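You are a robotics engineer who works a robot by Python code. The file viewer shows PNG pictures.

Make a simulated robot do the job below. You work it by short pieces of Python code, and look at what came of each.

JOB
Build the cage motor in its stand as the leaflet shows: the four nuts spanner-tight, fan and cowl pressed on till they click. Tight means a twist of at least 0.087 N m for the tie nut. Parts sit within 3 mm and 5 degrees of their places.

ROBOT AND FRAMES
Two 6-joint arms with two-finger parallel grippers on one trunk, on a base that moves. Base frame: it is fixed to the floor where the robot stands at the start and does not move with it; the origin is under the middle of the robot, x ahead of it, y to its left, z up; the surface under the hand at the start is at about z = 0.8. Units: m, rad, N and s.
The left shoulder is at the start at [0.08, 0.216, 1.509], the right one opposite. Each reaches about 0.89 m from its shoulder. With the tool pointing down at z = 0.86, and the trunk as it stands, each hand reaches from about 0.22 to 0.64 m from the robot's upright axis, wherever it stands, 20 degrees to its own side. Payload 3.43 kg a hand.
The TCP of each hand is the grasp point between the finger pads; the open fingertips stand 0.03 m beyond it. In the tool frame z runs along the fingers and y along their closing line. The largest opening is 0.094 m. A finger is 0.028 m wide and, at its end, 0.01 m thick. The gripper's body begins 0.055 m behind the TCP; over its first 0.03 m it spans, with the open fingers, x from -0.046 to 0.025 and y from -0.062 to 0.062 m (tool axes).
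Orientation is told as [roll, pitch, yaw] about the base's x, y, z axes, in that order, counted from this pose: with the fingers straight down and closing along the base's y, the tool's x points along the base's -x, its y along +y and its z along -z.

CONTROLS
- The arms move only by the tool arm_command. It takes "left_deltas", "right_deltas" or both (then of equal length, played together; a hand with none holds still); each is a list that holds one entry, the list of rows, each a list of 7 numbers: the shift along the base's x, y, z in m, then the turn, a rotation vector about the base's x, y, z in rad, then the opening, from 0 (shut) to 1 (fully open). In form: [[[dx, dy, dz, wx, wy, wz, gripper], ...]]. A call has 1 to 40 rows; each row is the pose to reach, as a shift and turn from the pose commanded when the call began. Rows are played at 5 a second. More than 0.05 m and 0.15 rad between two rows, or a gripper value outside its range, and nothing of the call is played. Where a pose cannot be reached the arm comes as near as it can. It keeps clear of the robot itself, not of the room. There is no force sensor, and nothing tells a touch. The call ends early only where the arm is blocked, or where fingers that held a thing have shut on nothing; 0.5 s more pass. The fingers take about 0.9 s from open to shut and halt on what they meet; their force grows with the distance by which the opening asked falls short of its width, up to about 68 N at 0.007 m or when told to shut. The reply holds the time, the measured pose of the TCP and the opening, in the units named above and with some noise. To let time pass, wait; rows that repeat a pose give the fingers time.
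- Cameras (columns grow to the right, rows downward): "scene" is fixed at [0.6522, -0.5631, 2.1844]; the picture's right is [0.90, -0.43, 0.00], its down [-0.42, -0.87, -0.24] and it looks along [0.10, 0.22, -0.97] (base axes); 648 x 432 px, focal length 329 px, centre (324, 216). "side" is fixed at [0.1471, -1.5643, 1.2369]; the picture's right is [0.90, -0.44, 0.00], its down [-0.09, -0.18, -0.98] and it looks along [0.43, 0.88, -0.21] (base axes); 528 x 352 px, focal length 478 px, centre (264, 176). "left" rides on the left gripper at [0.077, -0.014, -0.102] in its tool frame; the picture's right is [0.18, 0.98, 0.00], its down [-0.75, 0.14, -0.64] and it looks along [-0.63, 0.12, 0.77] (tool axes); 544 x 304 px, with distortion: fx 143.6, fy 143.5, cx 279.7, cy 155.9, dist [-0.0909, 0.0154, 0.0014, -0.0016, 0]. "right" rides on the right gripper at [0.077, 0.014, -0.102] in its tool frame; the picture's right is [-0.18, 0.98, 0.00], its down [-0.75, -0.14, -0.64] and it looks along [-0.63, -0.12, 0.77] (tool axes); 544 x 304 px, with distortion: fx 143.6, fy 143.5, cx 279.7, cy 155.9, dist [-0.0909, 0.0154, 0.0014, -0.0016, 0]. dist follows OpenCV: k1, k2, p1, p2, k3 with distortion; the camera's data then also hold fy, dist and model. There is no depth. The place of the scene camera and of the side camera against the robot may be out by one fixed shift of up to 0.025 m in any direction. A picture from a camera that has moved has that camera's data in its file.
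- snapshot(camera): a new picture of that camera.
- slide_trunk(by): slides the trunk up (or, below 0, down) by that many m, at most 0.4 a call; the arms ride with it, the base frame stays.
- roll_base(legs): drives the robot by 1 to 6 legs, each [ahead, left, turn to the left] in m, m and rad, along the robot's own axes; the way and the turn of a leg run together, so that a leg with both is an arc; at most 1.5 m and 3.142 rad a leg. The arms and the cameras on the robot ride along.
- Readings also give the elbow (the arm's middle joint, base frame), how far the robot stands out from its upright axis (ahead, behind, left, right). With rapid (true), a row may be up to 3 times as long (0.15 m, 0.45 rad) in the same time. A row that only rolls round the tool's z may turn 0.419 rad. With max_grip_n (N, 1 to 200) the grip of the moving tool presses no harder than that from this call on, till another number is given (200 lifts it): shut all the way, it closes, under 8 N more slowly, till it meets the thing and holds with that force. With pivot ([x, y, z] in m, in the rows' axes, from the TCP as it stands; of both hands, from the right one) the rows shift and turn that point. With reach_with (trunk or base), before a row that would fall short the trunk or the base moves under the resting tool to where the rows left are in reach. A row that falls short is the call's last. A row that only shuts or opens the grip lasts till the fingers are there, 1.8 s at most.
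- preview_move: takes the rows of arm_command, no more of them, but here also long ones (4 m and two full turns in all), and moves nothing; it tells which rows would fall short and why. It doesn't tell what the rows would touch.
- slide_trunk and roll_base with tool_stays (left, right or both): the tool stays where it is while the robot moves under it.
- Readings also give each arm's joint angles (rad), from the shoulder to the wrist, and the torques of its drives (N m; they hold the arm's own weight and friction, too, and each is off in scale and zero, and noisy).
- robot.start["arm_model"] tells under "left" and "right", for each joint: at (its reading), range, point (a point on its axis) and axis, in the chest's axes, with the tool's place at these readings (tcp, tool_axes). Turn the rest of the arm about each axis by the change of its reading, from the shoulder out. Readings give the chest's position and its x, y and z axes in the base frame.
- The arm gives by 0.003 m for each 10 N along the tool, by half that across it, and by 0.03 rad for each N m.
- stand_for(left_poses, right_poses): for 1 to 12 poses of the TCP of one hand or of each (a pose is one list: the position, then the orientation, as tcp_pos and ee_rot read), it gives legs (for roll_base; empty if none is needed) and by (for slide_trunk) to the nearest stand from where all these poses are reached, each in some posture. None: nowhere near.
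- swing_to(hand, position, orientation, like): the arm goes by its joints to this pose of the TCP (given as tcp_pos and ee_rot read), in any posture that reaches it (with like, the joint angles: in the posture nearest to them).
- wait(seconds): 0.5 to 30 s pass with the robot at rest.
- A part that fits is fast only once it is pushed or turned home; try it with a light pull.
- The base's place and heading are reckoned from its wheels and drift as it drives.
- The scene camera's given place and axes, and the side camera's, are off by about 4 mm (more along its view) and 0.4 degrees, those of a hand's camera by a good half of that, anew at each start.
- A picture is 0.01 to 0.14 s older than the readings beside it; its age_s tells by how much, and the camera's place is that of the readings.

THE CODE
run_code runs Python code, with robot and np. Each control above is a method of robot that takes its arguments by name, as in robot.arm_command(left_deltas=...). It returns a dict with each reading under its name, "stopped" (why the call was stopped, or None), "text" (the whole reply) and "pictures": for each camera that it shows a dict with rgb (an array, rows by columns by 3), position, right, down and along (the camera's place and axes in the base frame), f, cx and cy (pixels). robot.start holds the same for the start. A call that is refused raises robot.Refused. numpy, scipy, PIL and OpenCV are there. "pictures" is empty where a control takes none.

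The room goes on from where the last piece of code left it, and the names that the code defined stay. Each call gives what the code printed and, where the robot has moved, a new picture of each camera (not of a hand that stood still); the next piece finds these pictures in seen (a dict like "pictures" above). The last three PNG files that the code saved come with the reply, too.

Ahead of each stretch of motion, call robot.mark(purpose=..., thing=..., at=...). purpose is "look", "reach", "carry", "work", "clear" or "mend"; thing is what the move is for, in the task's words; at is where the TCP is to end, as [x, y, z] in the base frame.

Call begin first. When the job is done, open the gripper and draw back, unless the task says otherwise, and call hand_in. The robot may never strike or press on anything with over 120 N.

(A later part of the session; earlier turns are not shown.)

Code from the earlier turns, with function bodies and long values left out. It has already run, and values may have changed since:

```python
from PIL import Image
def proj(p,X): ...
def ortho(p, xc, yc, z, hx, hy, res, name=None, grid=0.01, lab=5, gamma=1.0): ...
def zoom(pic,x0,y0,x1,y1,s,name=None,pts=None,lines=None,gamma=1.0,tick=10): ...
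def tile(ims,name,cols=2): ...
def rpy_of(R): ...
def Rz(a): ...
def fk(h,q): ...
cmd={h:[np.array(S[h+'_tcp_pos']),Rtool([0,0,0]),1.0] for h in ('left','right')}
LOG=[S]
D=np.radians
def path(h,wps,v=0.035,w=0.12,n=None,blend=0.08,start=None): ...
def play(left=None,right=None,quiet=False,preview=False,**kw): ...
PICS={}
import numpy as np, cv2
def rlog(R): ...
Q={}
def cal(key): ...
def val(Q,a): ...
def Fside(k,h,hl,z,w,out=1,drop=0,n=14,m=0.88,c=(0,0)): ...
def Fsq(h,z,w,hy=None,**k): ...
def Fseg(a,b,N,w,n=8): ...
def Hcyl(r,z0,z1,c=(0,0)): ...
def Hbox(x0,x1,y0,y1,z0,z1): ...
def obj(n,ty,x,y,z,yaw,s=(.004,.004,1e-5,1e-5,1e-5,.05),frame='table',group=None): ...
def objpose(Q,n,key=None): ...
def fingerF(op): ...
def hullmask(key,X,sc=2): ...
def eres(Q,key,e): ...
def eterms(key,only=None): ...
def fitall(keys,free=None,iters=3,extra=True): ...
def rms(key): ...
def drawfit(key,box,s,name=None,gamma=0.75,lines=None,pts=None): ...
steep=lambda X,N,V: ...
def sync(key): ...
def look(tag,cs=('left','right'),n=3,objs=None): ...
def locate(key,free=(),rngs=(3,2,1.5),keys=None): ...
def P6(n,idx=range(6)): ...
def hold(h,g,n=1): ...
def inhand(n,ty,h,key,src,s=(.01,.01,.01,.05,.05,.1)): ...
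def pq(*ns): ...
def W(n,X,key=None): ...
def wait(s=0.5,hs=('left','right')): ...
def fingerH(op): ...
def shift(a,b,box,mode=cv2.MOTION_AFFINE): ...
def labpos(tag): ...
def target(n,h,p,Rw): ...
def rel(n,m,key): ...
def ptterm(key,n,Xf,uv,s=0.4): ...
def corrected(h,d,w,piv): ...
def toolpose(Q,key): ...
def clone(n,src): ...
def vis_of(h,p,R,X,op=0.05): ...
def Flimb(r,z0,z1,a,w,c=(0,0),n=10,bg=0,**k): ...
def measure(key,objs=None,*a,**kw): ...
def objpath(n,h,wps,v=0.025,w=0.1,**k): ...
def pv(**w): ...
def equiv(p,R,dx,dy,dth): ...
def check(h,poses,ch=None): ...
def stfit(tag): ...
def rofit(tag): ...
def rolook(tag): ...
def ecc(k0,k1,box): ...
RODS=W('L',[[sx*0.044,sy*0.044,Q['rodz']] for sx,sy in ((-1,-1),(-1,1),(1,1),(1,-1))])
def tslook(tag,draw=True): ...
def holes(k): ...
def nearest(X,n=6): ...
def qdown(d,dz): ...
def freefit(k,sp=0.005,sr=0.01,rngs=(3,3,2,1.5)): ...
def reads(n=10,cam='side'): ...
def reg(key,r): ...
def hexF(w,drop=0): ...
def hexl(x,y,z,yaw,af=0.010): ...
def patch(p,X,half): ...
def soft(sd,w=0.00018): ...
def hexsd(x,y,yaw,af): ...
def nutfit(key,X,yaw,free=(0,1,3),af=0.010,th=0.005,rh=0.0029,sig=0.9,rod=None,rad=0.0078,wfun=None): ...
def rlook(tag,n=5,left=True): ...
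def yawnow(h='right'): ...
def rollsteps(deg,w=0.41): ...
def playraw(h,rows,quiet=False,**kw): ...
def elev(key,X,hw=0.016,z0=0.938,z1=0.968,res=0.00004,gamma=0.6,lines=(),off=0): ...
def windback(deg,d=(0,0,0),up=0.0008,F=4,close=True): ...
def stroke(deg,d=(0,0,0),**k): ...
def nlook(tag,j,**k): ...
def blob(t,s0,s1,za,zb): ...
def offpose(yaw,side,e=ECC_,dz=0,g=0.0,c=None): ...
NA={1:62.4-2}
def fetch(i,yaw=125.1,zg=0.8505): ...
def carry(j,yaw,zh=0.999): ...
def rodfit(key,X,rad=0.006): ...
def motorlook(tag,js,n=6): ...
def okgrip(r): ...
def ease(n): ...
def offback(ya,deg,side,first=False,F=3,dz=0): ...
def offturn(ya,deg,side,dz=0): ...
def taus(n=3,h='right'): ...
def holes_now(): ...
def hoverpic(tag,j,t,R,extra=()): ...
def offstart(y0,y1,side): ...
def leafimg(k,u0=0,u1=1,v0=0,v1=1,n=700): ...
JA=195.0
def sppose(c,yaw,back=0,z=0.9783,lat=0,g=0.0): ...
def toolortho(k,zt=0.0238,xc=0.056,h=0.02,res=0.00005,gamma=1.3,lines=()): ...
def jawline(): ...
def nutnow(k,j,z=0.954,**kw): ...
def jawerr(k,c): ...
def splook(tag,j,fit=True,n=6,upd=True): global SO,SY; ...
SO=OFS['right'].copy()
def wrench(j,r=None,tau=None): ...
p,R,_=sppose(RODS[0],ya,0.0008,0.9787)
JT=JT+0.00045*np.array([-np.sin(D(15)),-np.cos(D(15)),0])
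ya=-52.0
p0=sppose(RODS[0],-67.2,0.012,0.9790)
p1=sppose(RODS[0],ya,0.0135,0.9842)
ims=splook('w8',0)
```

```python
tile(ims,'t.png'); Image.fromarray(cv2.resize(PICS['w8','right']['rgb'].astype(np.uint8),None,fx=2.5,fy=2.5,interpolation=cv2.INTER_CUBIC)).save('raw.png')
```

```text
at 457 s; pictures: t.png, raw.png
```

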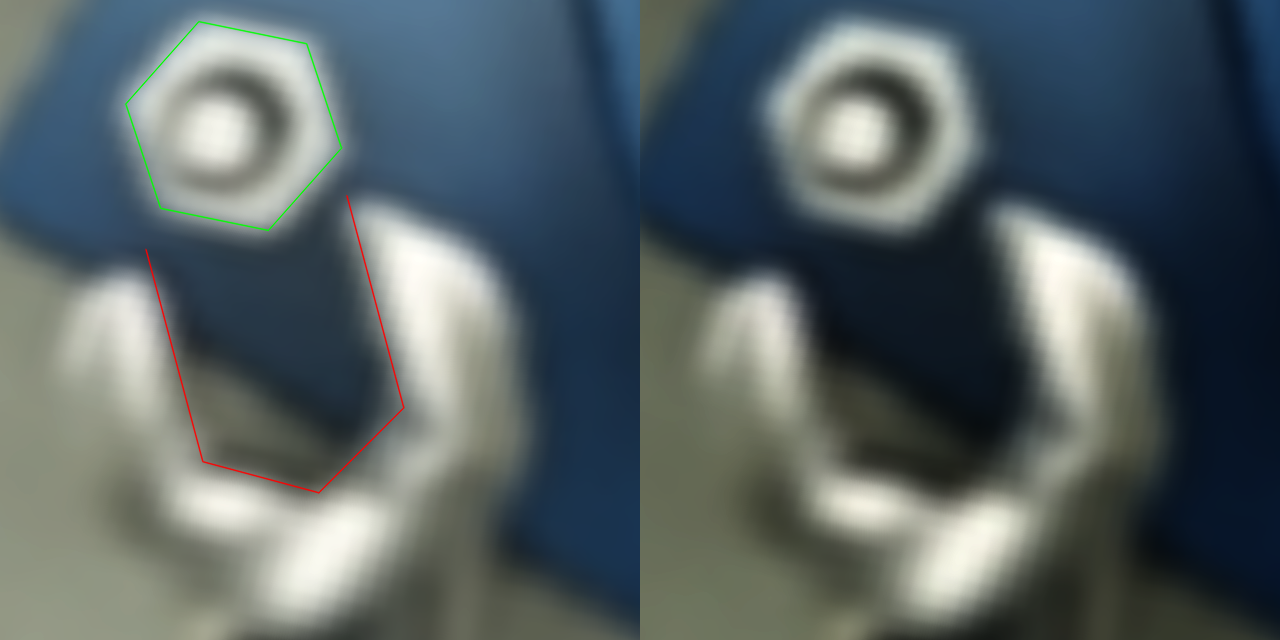

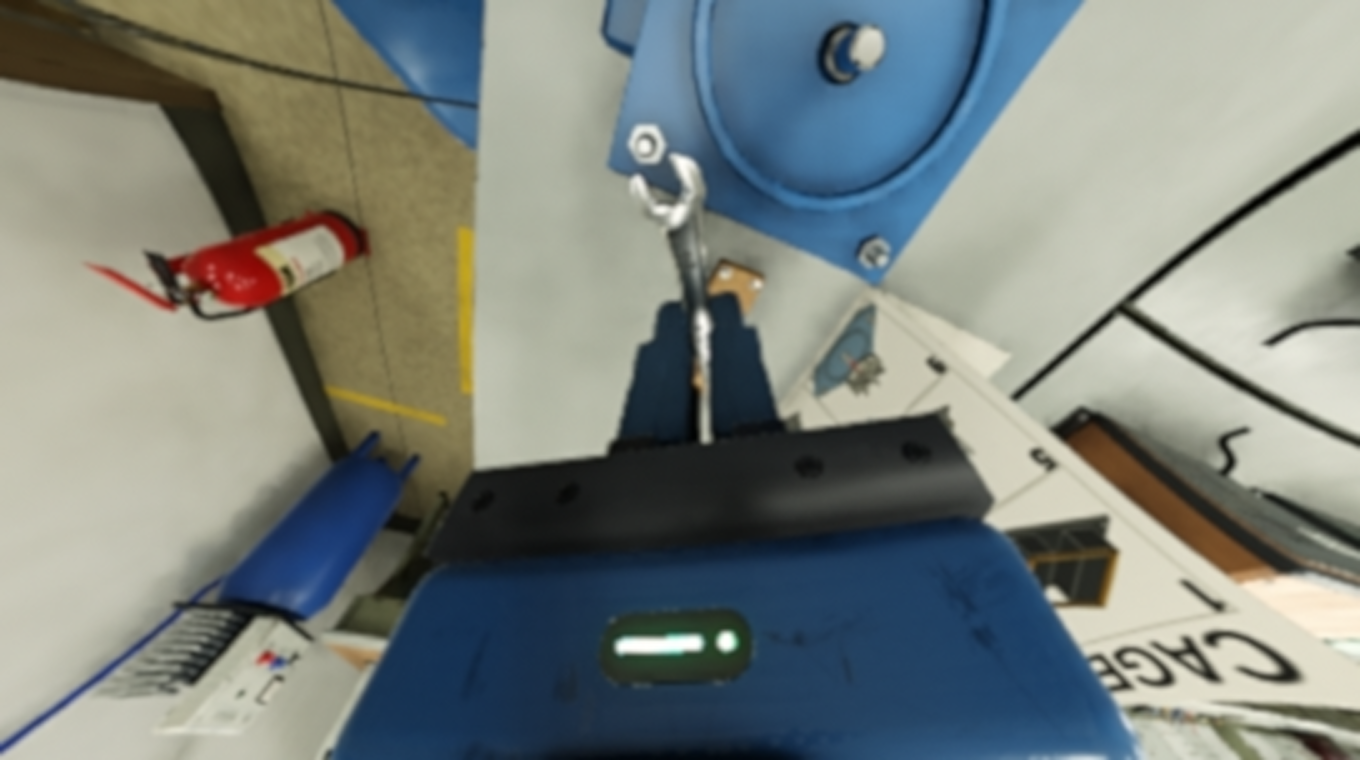

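```python
j=0; yw=NA[0]-15
P=sppose(RODS[j],yw,back=0.001,z=0.9837)
robot.mark(purpose='work',thing='tie nut (spanner)',at=[float(x) for x in P[0]])
ps=path('right',[P],v=0.005); check('right',ps); r=play(right=ps); wrench(j)
ims=splook('w9',0,fit=False); tile(ims,'t.png')
```

```text
right rows 5 max err 0.0 min margin 0.211 at 1 min elbow 1.7 last q [-0.3526  0.0859  0.      1.7104  0.0002 -1.7966  1.2118]
right t=458.6 pos [0.444, -0.3978, 0.9844] cmd [ 0.4426 -0.4061  0.9806] rot [0.001, -0.003, -0.847] open 0.0101 
   q [-0.374, 0.099, 0.0, 1.705, -0.003, -1.805, 1.225] tau [-0.49, 11.09, 0.67, 9.61, 0.19, -0.07, -0.02]
chest [-0.0009, -0.3248, 1.5083] [-0.839, 0.001]
   push along jaw 0.2 N, sideways -0.3 N, clockwise twist on the nut -0.065 N m, opening 0.0101
('w9', 'right') {'standb': (2, 0.13), 'TS': (31, 0.15)}
('w9', 'right') tool [ 0.4434 -0.3993  0.9837] [  0.0211  -0.1871 -48.4553] cmd-actual mm [-0.8145 -6.774  -3.0374] deg [ 0.1267  0.1392 -0.5246]
nut moved [-0.32 -0.78]
back 1.94 lat -0.75 mm, jaw-nut angle 0.2, head bottom 0.9551, jaw dir 146.5
at 459 s; pictures: scene, right, side, t.png
```

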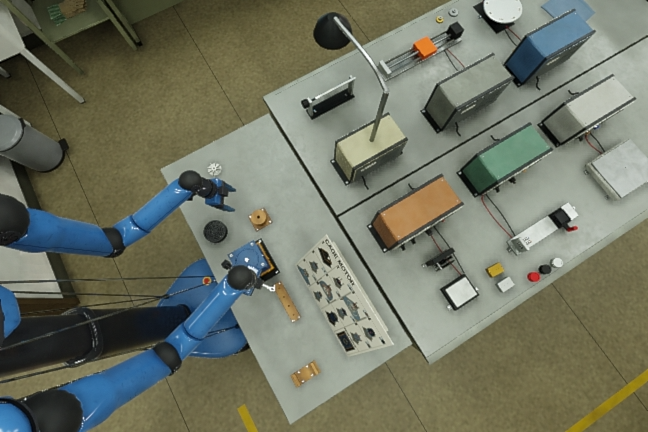

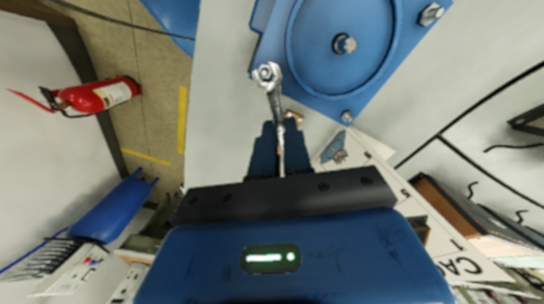

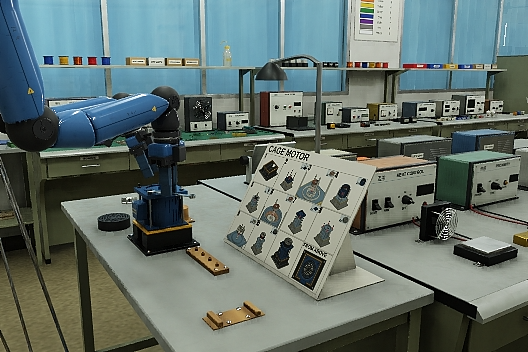

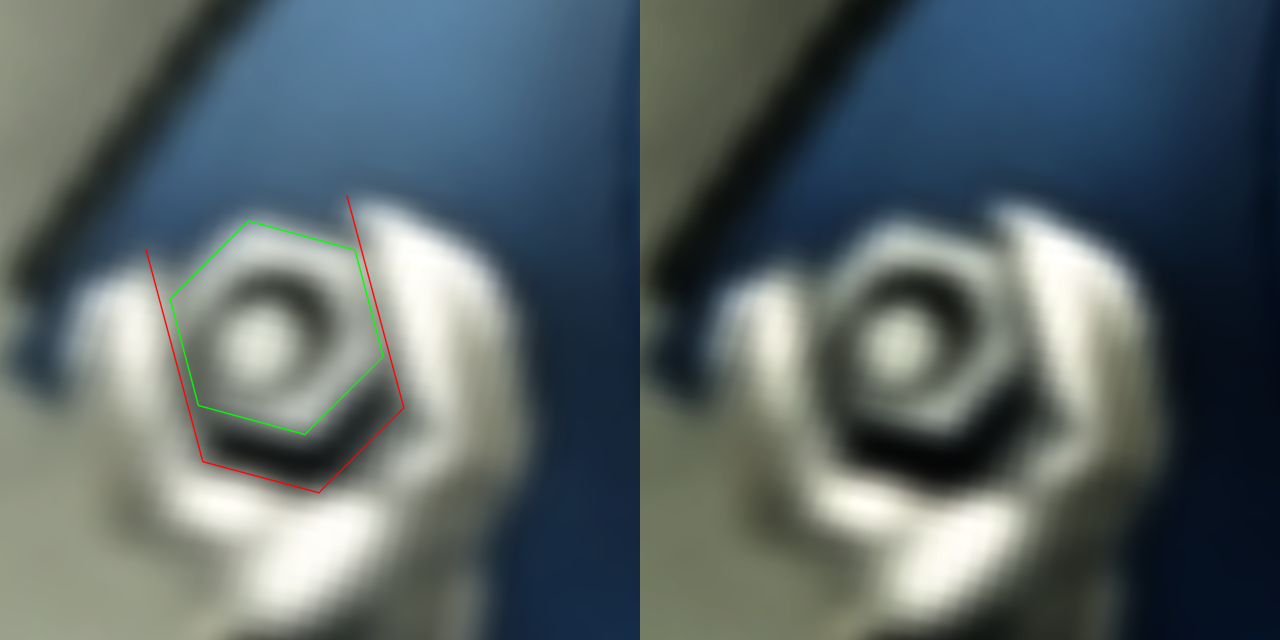

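```python
yw=NA[0]-15
wp=[sppose(RODS[j],yw,back=0.0012,z=0.9818,lat=-0.0002),sppose(RODS[j],yw,back=0.001,z=0.9812,lat=0.0011),sppose(RODS[j],yw,back=0.001,z=0.9805,lat=0.0)]
ps=path('right',wp,v=0.001,blend=0); r=play(right=ps); wrench(j)
ims=splook('w10',0,fit=False,upd=False); tile(ims,'t.png')
```

```text
right t=460.7 pos [0.4408, -0.398, 0.9818] cmd [ 0.4413 -0.4064  0.9775] rot [0.004, -0.003, -0.855] open 0.0101 
   q [-0.375, 0.094, 0.0, 1.707, -0.002, -1.798, 1.234] tau [-0.95, 11.0, 0.36, 9.58, 0.11, -0.07, 0.03]
chest [-0.0012, -0.3249, 1.5083] [-0.839, 0.001]
   push along jaw 0.0 N, sideways -0.2 N, clockwise twist on the nut -0.013 N m, opening 0.0101
('w10', 'right') {'standb': (3, 0.52), 'nb': (1, 0.01), 'TS': (31, 0.12)}
('w10', 'right') tool [ 0.4411 -0.3998  0.9818] [  0.2079  -0.1878 -48.9783] cmd-actual mm [ 0.258  -6.6372 -4.2894] deg [ 0.0057  0.2801 -0.2023]
nut moved [-0.58 -0.26]
back 0.69 lat -0.19 mm, jaw-nut angle -0.3, head bottom 0.9532, jaw dir 146.0
at 461 s; pictures: scene, side, t.png
```

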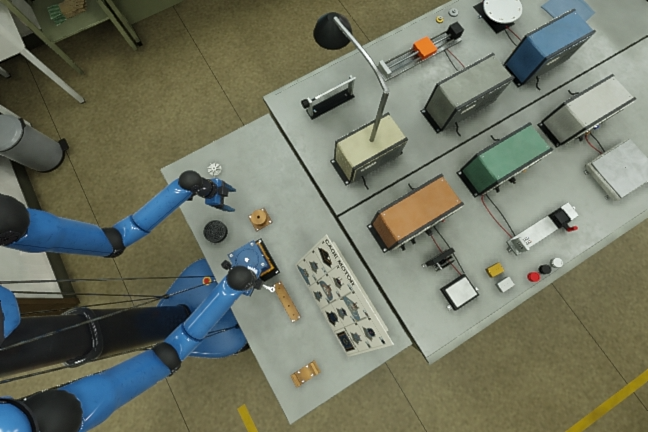

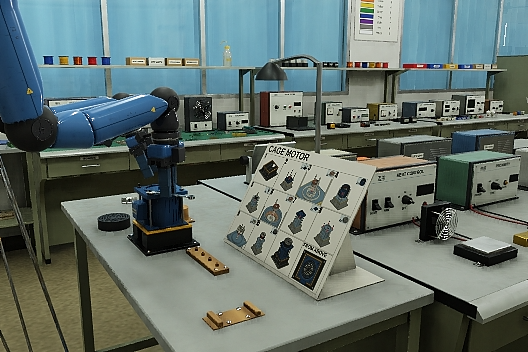

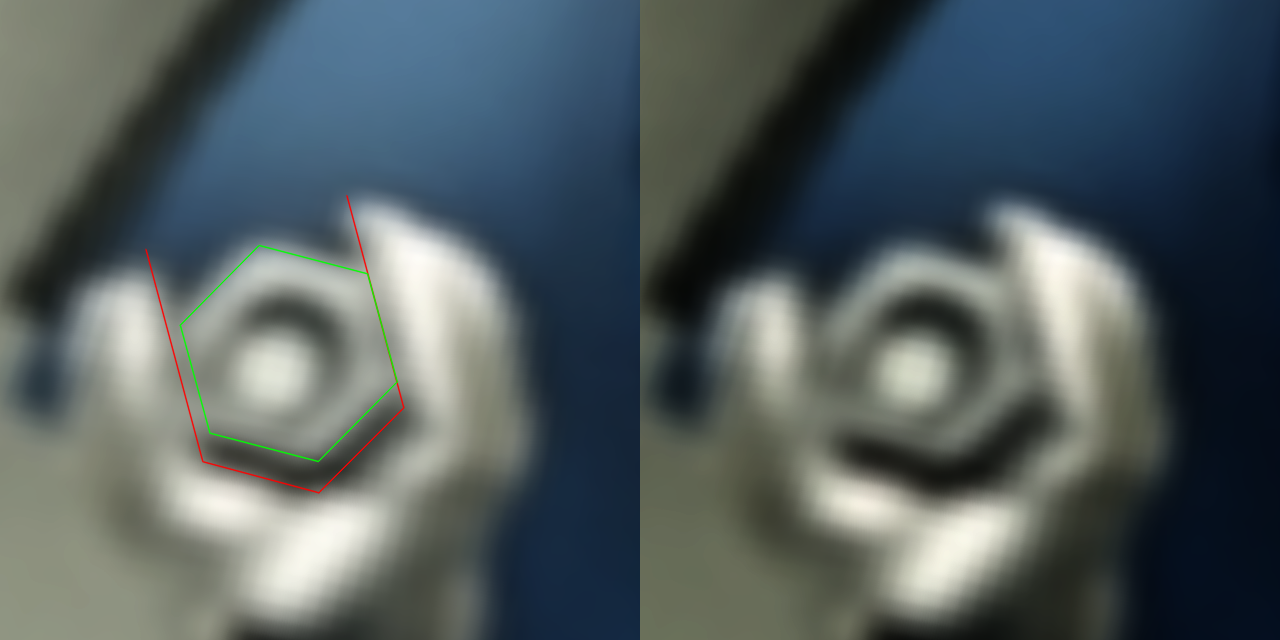

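```python
p=cmd['right'][0]+[0,0,-0.0032]
r=play(right=path('right',[(p,None,None)],v=0.0016)); wrench(j)
ims=splook('w11',0,fit=False,upd=False); tile(ims,'t.png')
```

```text
right t=461.5 pos [0.4414, -0.3974, 0.9777] cmd [ 0.4413 -0.4064  0.9743] rot [0.003, -0.002, -0.854] open 0.0101 
   q [-0.374, 0.094, 0.0, 1.695, -0.002, -1.784, 1.23] tau [0.03, 11.13, 0.58, 9.91, 0.19, -0.23, 0.02]
chest [-0.001, -0.325, 1.5083] [-0.839, 0.001]
   push along jaw 0.5 N, sideways 0.3 N, clockwise twist on the nut 0.013 N m, opening 0.0101
('w11', 'right') {'standb': (1, 0.53), 'nb': (1, 1.15), 'TS': (31, 0.11)}
('w11', 'right') tool [ 0.4413 -0.3998  0.9778] [  0.1413  -0.1076 -48.9097] cmd-actual mm [-0.0176 -6.5587 -3.5343] deg [-0.0113  0.1772 -0.2706]
nut moved [-0.08  0.04]
back 1.00 lat -0.21 mm, jaw-nut angle -0.3, head bottom 0.9493, jaw dir 146.1
at 462 s; pictures: scene, right, side, t.png
```

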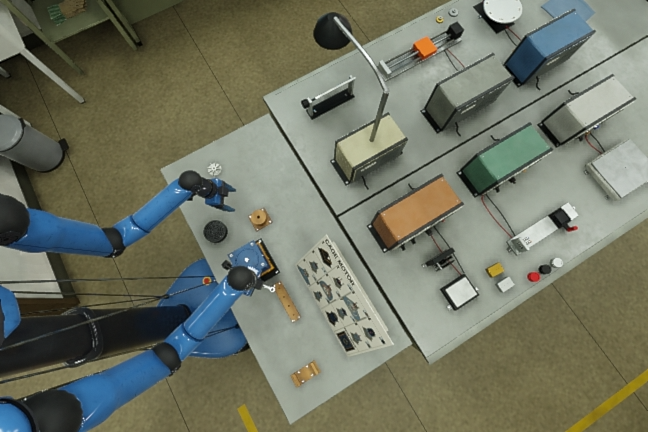

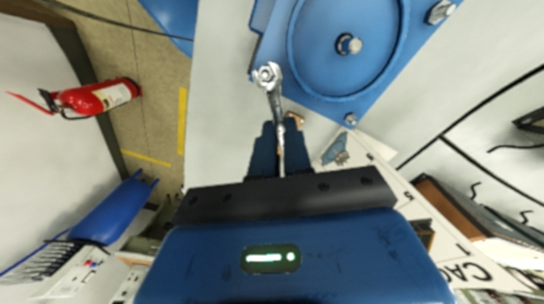

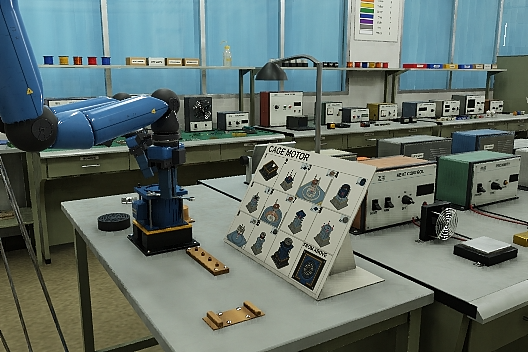

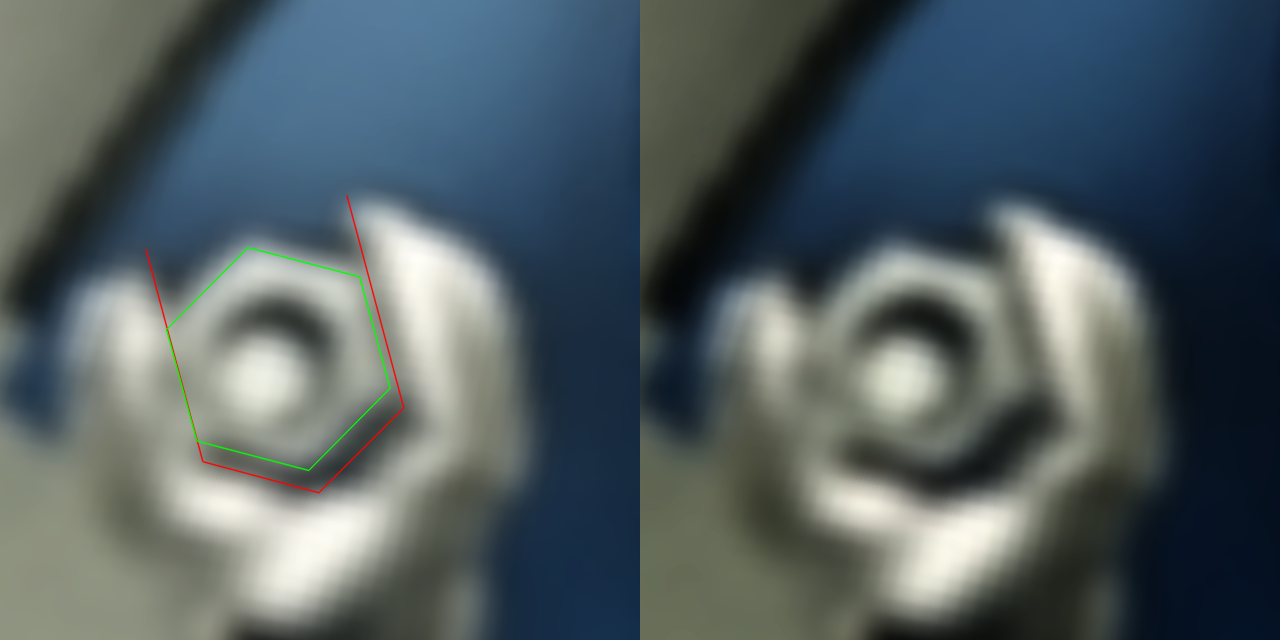

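```python
def arc(deg,piv,dz=0,dxy=(0,0),w=4.0):
    p0,R0,g=cmd['right']; n=max(1,int(np.ceil(abs(deg)/w))); o=[]
    for u in np.arange(1,n+1)/n:
        Rr=Rz(D(deg*u)); o.append((piv+Rr@(p0-piv)+np.r_[dxy,dz]*u,Rr@R0,g))
    return o
def pivot_of(k,j):
    t,R=toolpose(Q,k); return cmd['right'][0]+np.r_[RODS[j,:2]-t[:2],0]
TL={}
def turn(j,steps,lim=0.13,dz=0,**kw):
    for i,s in enumerate(steps):
        ps=arc(-s,PIV,dz=dz if i==0 else 0); r=play(right=ps,quiet=True,**kw); kw={}
        print('yaw cmd %.1f act %.1f'%(np.degrees(rpy_of(cmd['right'][1])[2]),np.degrees(r['right_ee_rot'][2])),r['right_joint torques'],end=''); w=wrench(j); TL.setdefault(j,[]).append((yawnow(),w,r['right_opening']))
        if r['stopped'] or w[2]>lim or r['right_opening']>0.0112 or np.hypot(w[0],w[1])>7: break
PIV=pivot_of(('w11','right'),0)
check('right',arc(-85,PIV))
robot.mark(purpose='work',thing='tie nut (spanner)',at=[float(x) for x in arc(-50,PIV)[-1][0]])
turn(0,[16,8,8,6,6,6],dz=0.0007,max_grip_n=20)
NA[0]=np.degrees(LOG[-1]['right_ee_rot'][2])+15+3
ims=splook('w12',0,fit=False,upd=False); tile(ims,'t.png')
```

```text
right rows 22 max err 0.0 min margin 0.21 at 18 min elbow 1.71 last q [-0.4349 -0.1117  0.      1.908   0.0002 -1.7966  2.7811]
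yaw cmd -65.2 act -64.7 [-0.57, 10.35, 0.4, 9.18, 0.19, -0.27, 0.0]   push along jaw 0.6 N, sideways 0.5 N, clockwise twist on the nut 0.006 N m, opening 0.0105
yaw cmd -73.2 act -72.8 [0.9, 10.35, 0.44, 9.61, -0.03, -0.08, 0.03]   push along jaw -0.8 N, sideways 0.0 N, clockwise twist on the nut -0.006 N m, opening 0.0105
yaw cmd -81.2 act -80.8 [-0.26, 9.12, 0.64, 9.88, 0.02, -0.19, 0.0]   push along jaw -0.4 N, sideways 0.4 N, clockwise twist on the nut -0.015 N m, opening 0.0105
yaw cmd -87.2 act -86.6 [-0.3, 10.2, 0.67, 10.32, 0.32, -0.15, -0.01]   push along jaw 0.8 N, sideways 0.2 N, clockwise twist on the nut -0.017 N m, opening 0.0105
yaw cmd -93.2 act -92.9 [-0.4, 9.02, 0.49, 8.89, 0.27, -0.42, 0.07]   push along jaw 0.5 N, sideways 1.5 N, clockwise twist on the nut 0.125 N m, opening 0.0105
yaw cmd -99.2 act -98.8 [0.08, 8.95, 0.55, 9.56, 0.16, -0.2, 0.03]   push along jaw 0.0 N, sideways 0.4 N, clockwise twist on the nut 0.024 N m, opening 0.0105
('w12', 'right') {'nb': (18, 0.11), 'TS': (20, 0.19)}
('w12', 'right') tool [ 0.3969 -0.415   0.9787] [ -0.0752  -0.0837 -98.7685] cmd-actual mm [-0.6261 -6.1575 -3.6951] deg [ 0.071  -0.0873 -0.4116]
nut moved [ 0.32 -0.21]
back 1.15 lat -0.26 mm, jaw-nut angle -2.9, head bottom 0.9502, jaw dir 96.2
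at 467 s; pictures: scene, right, side, t.png
```

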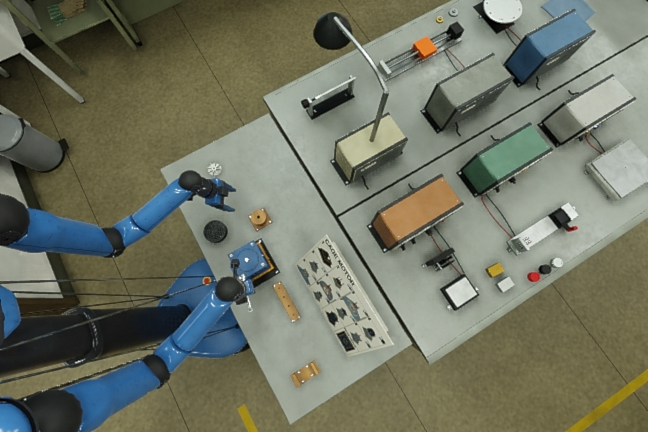

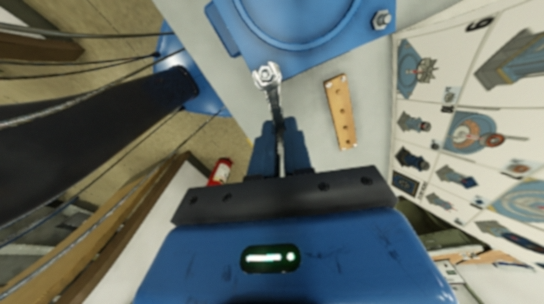

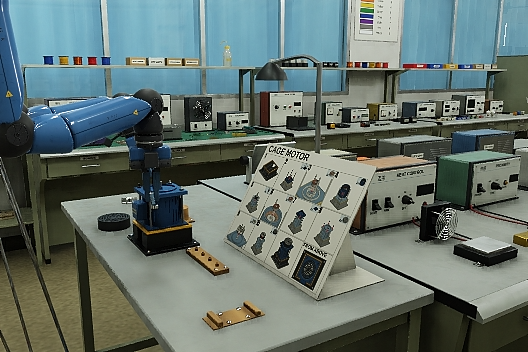

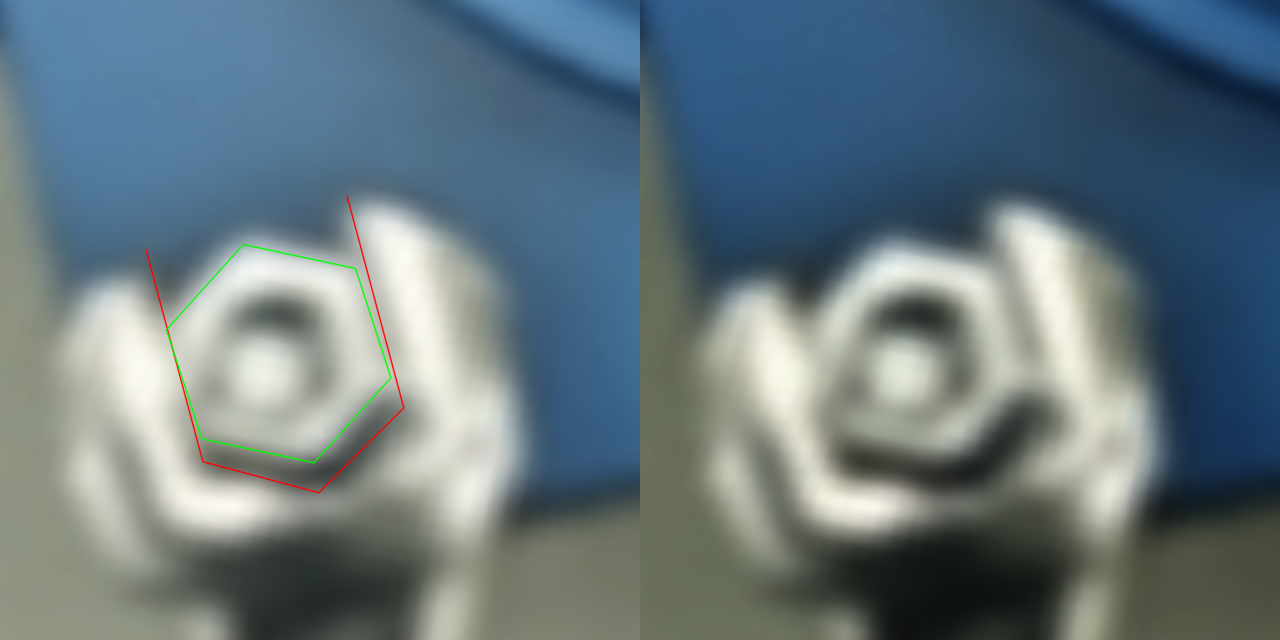

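```python
check('right',arc(-42,PIV))
turn(0,[8,8,8,8,8],lim=0.15)
NA[0]=np.degrees(LOG[-1]['right_ee_rot'][2])+15+3
ims=splook('w13',0,fit=False,upd=False); tile(ims,'t.png')
```

```text
right rows 11 max err 0.0 min margin 0.078 at 10 min elbow 1.86 last q [-0.4556 -0.1175  0.      1.9169  0.0002 -1.7997  2.924 ]
yaw cmd -107.2 act -106.7 [-0.78, 7.78, 0.58, 9.68, 0.01, -0.15, 0.07]   push along jaw -0.3 N, sideways 0.0 N, clockwise twist on the nut 0.036 N m, opening 0.0105
yaw cmd -115.2 act -114.9 [0.2, 7.39, 0.33, 10.24, 0.34, -0.45, -0.01]   push along jaw -0.1 N, sideways 1.7 N, clockwise twist on the nut 0.052 N m, opening 0.0105
yaw cmd -123.2 act -122.7 [0.57, 8.71, 0.67, 9.73, 0.02, -0.29, 0.13]   push along jaw -0.8 N, sideways 0.3 N, clockwise twist on the nut 0.108 N m, opening 0.0105
yaw cmd -131.2 act -130.8 [0.63, 7.96, 0.44, 9.44, 0.03, -0.06, 0.1]   push along jaw -0.1 N, sideways -0.5 N, clockwise twist on the nut 0.046 N m, opening 0.0105
yaw cmd -139.2 act -138.5 [-0.05, 6.32, 0.37, 9.47, 0.28, -0.37, 0.11]   push along jaw -0.6 N, sideways 1.2 N, clockwise twist on the nut 0.140 N m, opening 0.0106
('w13', 'right') {'standb': (13, 0.16), 'cowl': (15, 0.18), 'nb': (23, 0.27), 'TS': (18, 0.13)}
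('w13', 'right') tool [ 0.3627 -0.3984  0.9786] [   0.2175   -0.1006 -138.4347] cmd-actual mm [-0.6116 -5.4682 -3.6542] deg [ 0.2299  0.0676 -0.7457]
nut moved [-0.58 -0.28]
back 0.92 lat -0.82 mm, jaw-nut angle -2.9, head bottom 0.9501, jaw dir 56.6
at 471 s; pictures: scene, right, side, t.png
```

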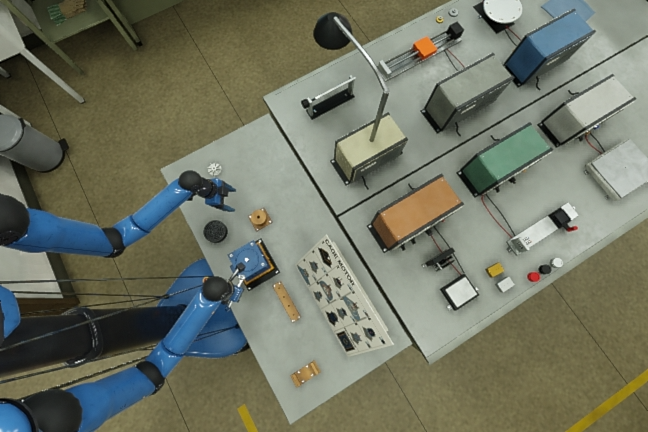

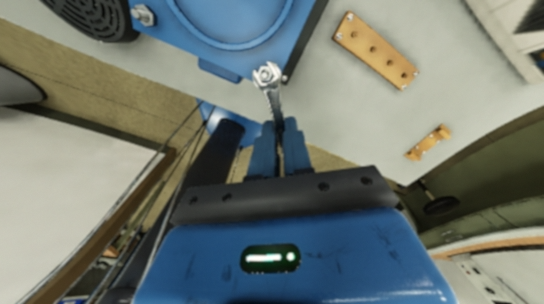

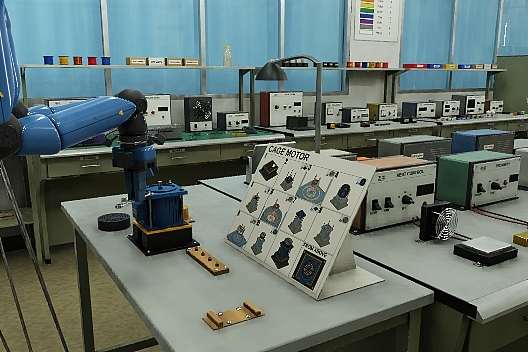

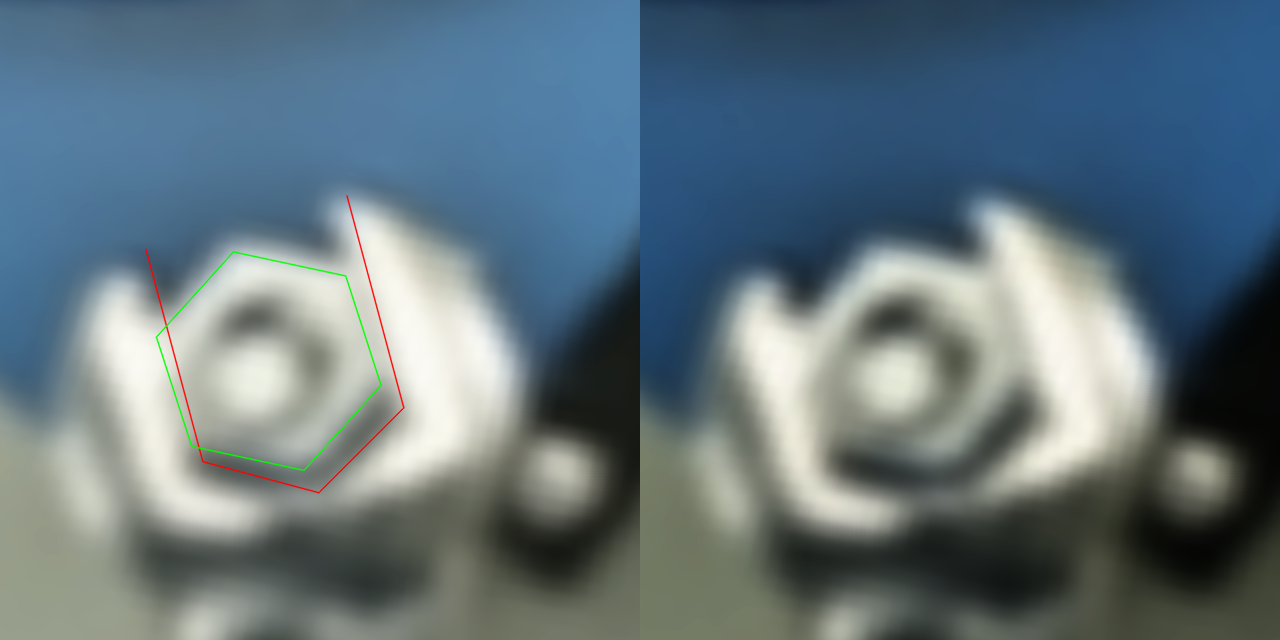

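```python
tm=taus(6); print(tm); wrench(0,tau=tm)
```

```text
[[-0.64    7.06    0.29    9.38   -0.12   -0.25    0.11    0.0105  2.899 ]
 [ 0.06    7.41    0.24    9.55    0.02   -0.23    0.04    0.0105  2.899 ]
 [-0.29    7.76    0.52   10.08   -0.04   -0.09    0.04    0.0105  2.899 ]
 [-0.22    7.93    0.51   10.06   -0.01   -0.08    0.04    0.0105  2.899 ]
 [-0.18    8.06    0.63   10.15    0.02   -0.09    0.02    0.0105  2.899 ]
 [ 0.15    7.96    0.58   10.05    0.08    0.04    0.06    0.0105  2.899 ]]
[-0.1867  7.6967  0.4617  9.8783 -0.0083 -0.1167  0.0517  0.0105  2.899 ]
   push along jaw -0.3 N, sideways -0.4 N, clockwise twist on the nut -0.005 N m, opening 0.0105
at 474 s; pictures: scene, side
```

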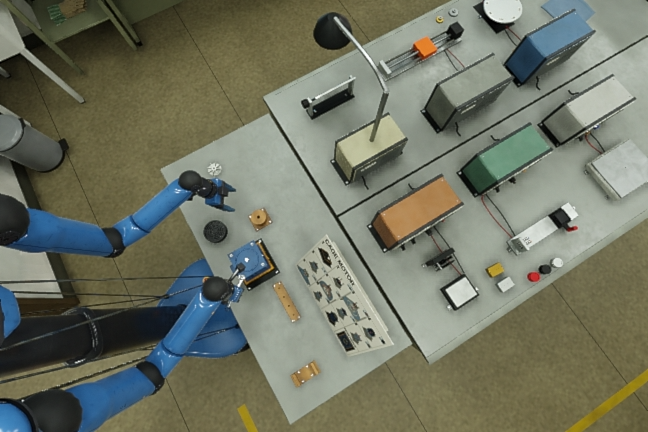

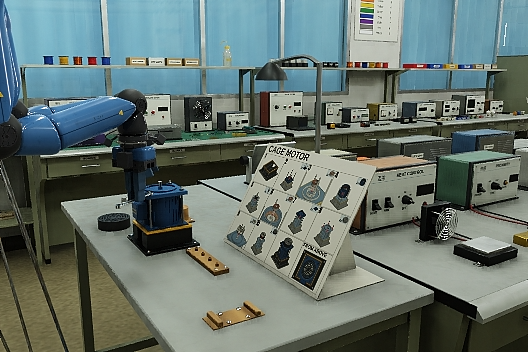

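```python
pq('TS')
t,R=motorlook('w14',[])
k=('w14','right')
a=[toolortho((tg,'right'),xc=0.045,h=0.03,res=0.0001,lines=[jawline()]) for tg in ('w12','w13','w14')]
tile(a,'t.png',3)
Image.fromarray(cv2.resize(PICS['w14','left']['rgb'].astype(np.uint8),None,fx=2.5,fy=2.5,interpolation=cv2.INTER_CUBIC)).save('raw.png')
```

```text
TS [ 0.4437 -0.3123  0.1304 -0.0051  0.003   0.0903] yaw 5.17 +- [0.0002 0.0002 0.0003 0.004  0.0044 0.0034] 
('w14', 'right') {'standb': (13, 0.1), 'cowl': (15, 0.14), 'nb': (25, 0.12), 'TS': (19, 0.19)}
('w14', 'left') {'stand': (10, 0.36), 'standb': (30, 0.27), 'cowl': (10, 0.29), 'rh': (19, 0.42), 'TS': (36, 0.35), 'fing': (27, 0.14)}
('w14', 'right') tool [ 0.3621 -0.3983  0.9787] [   0.1878   -0.1088 -138.7611] cmd-actual mm [-0.0363 -5.5866 -3.7064] deg [ 0.2131  0.0412 -0.4193]

 TS [ 0.4437 -0.3123  0.1309 -0.0012  0.0033  0.0849] yaw 4.87 +- [0.0001 0.0002 0.0003 0.004  0.0044 0.0023] 
holes-RODS [[0.9, -0.4, -10.8], [-0.1, -1.0, -10.9], [-0.1, -0.7, -11.2], [0.2, -0.6, -11.1]]
at 474 s; pictures: a.png, t.png, raw.png
```

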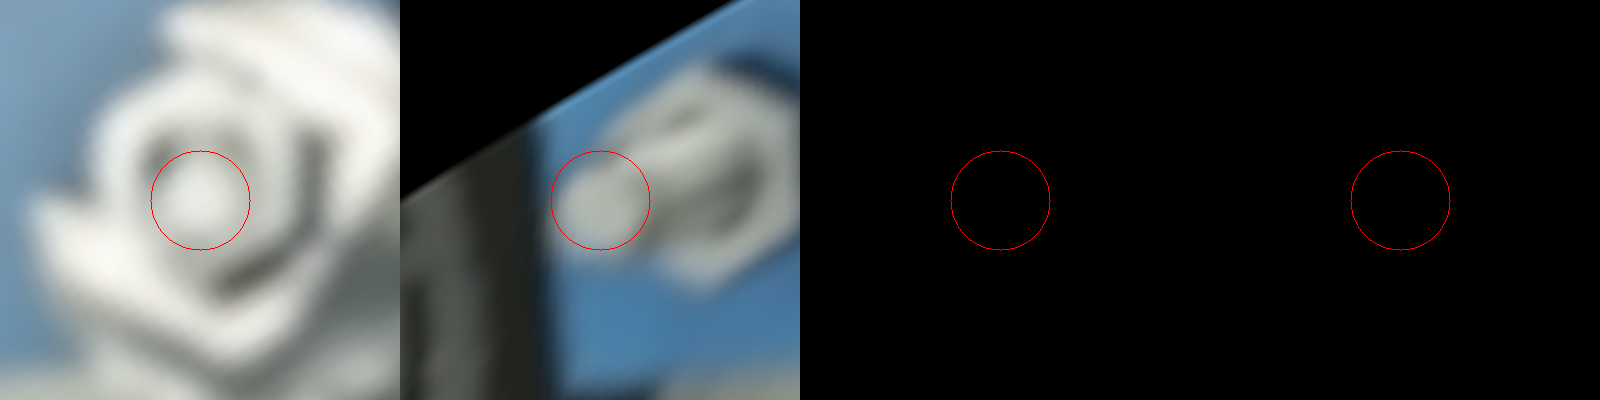

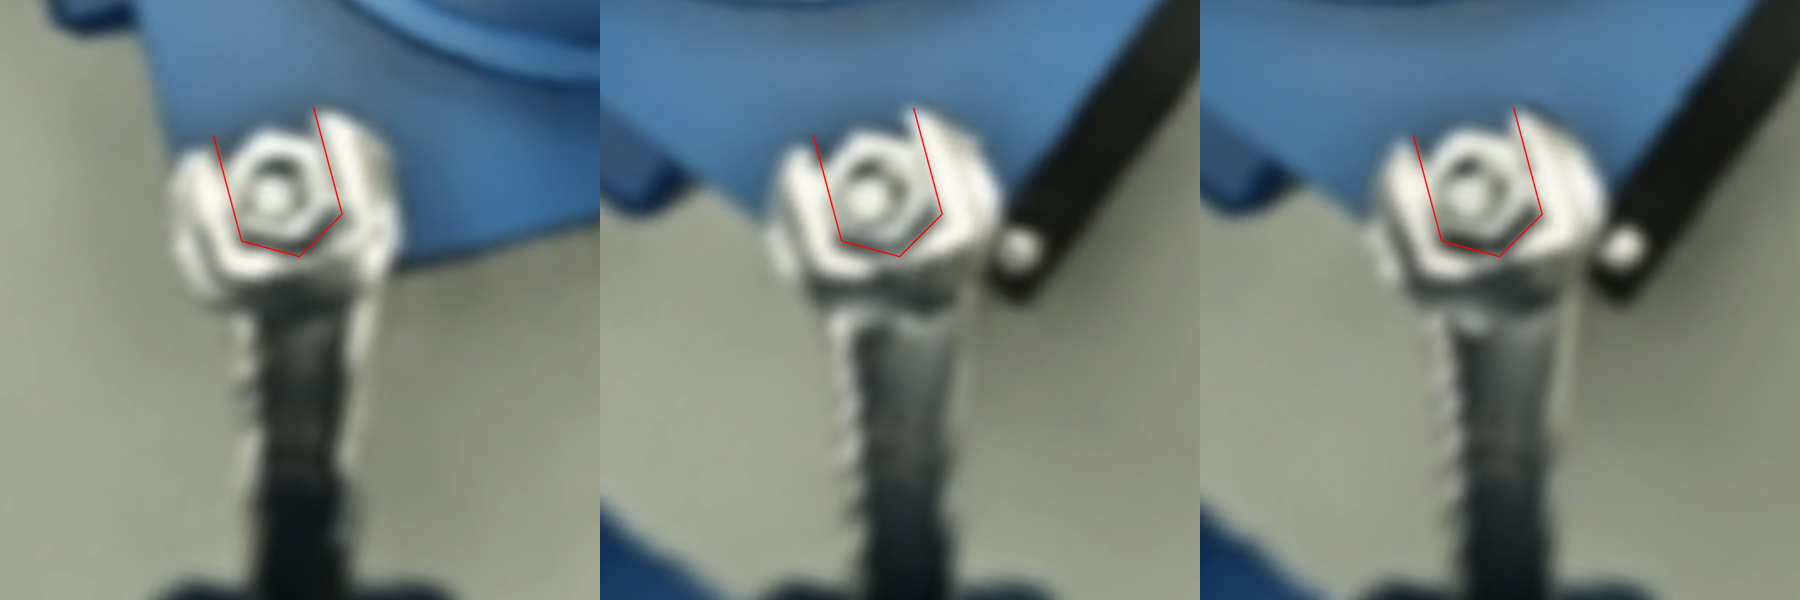

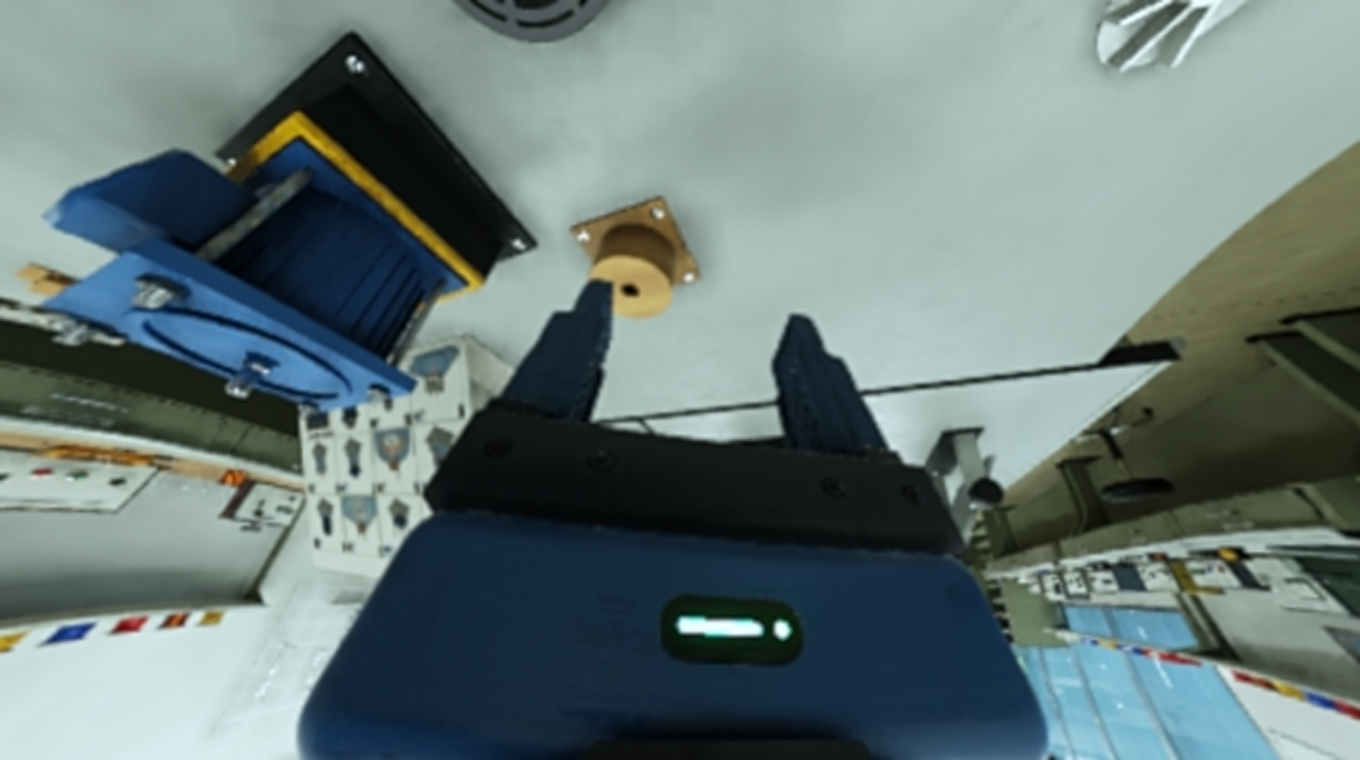

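```python
FAN=np.array([0.444,0.1597,0.8004])
ims=[]
for k in [('e1','left'),('e2','left'),('w14','left')]:
    p=cal(k); u=proj(p,FAN+[0,0,0.007]); print(k,u,p['position'])
    ims.append(zoom(p,u[0]-40,u[1]-40,u[0]+40,u[1]+40,7,gamma=1.6))
for k in [('e1','left'),('e2','left'),('w14','left')]:
    ims.append(ortho(cal(k),0.444,0.1597,0.8144,0.042,0.042,0.00015,grid=0,gamma=1.6))
tile(ims,'t.png',3)
```

```text
('e1', 'left') [399.9936  76.498 ] [0.4217 0.024  0.9745]
('e2', 'left') [415.5938  79.3736] [0.4237 0.0236 0.9531]
('w14', 'left') [492.1878 -17.8927] [ 0.368  -0.0302  1.0394]
at 474 s; pictures: t.png
```

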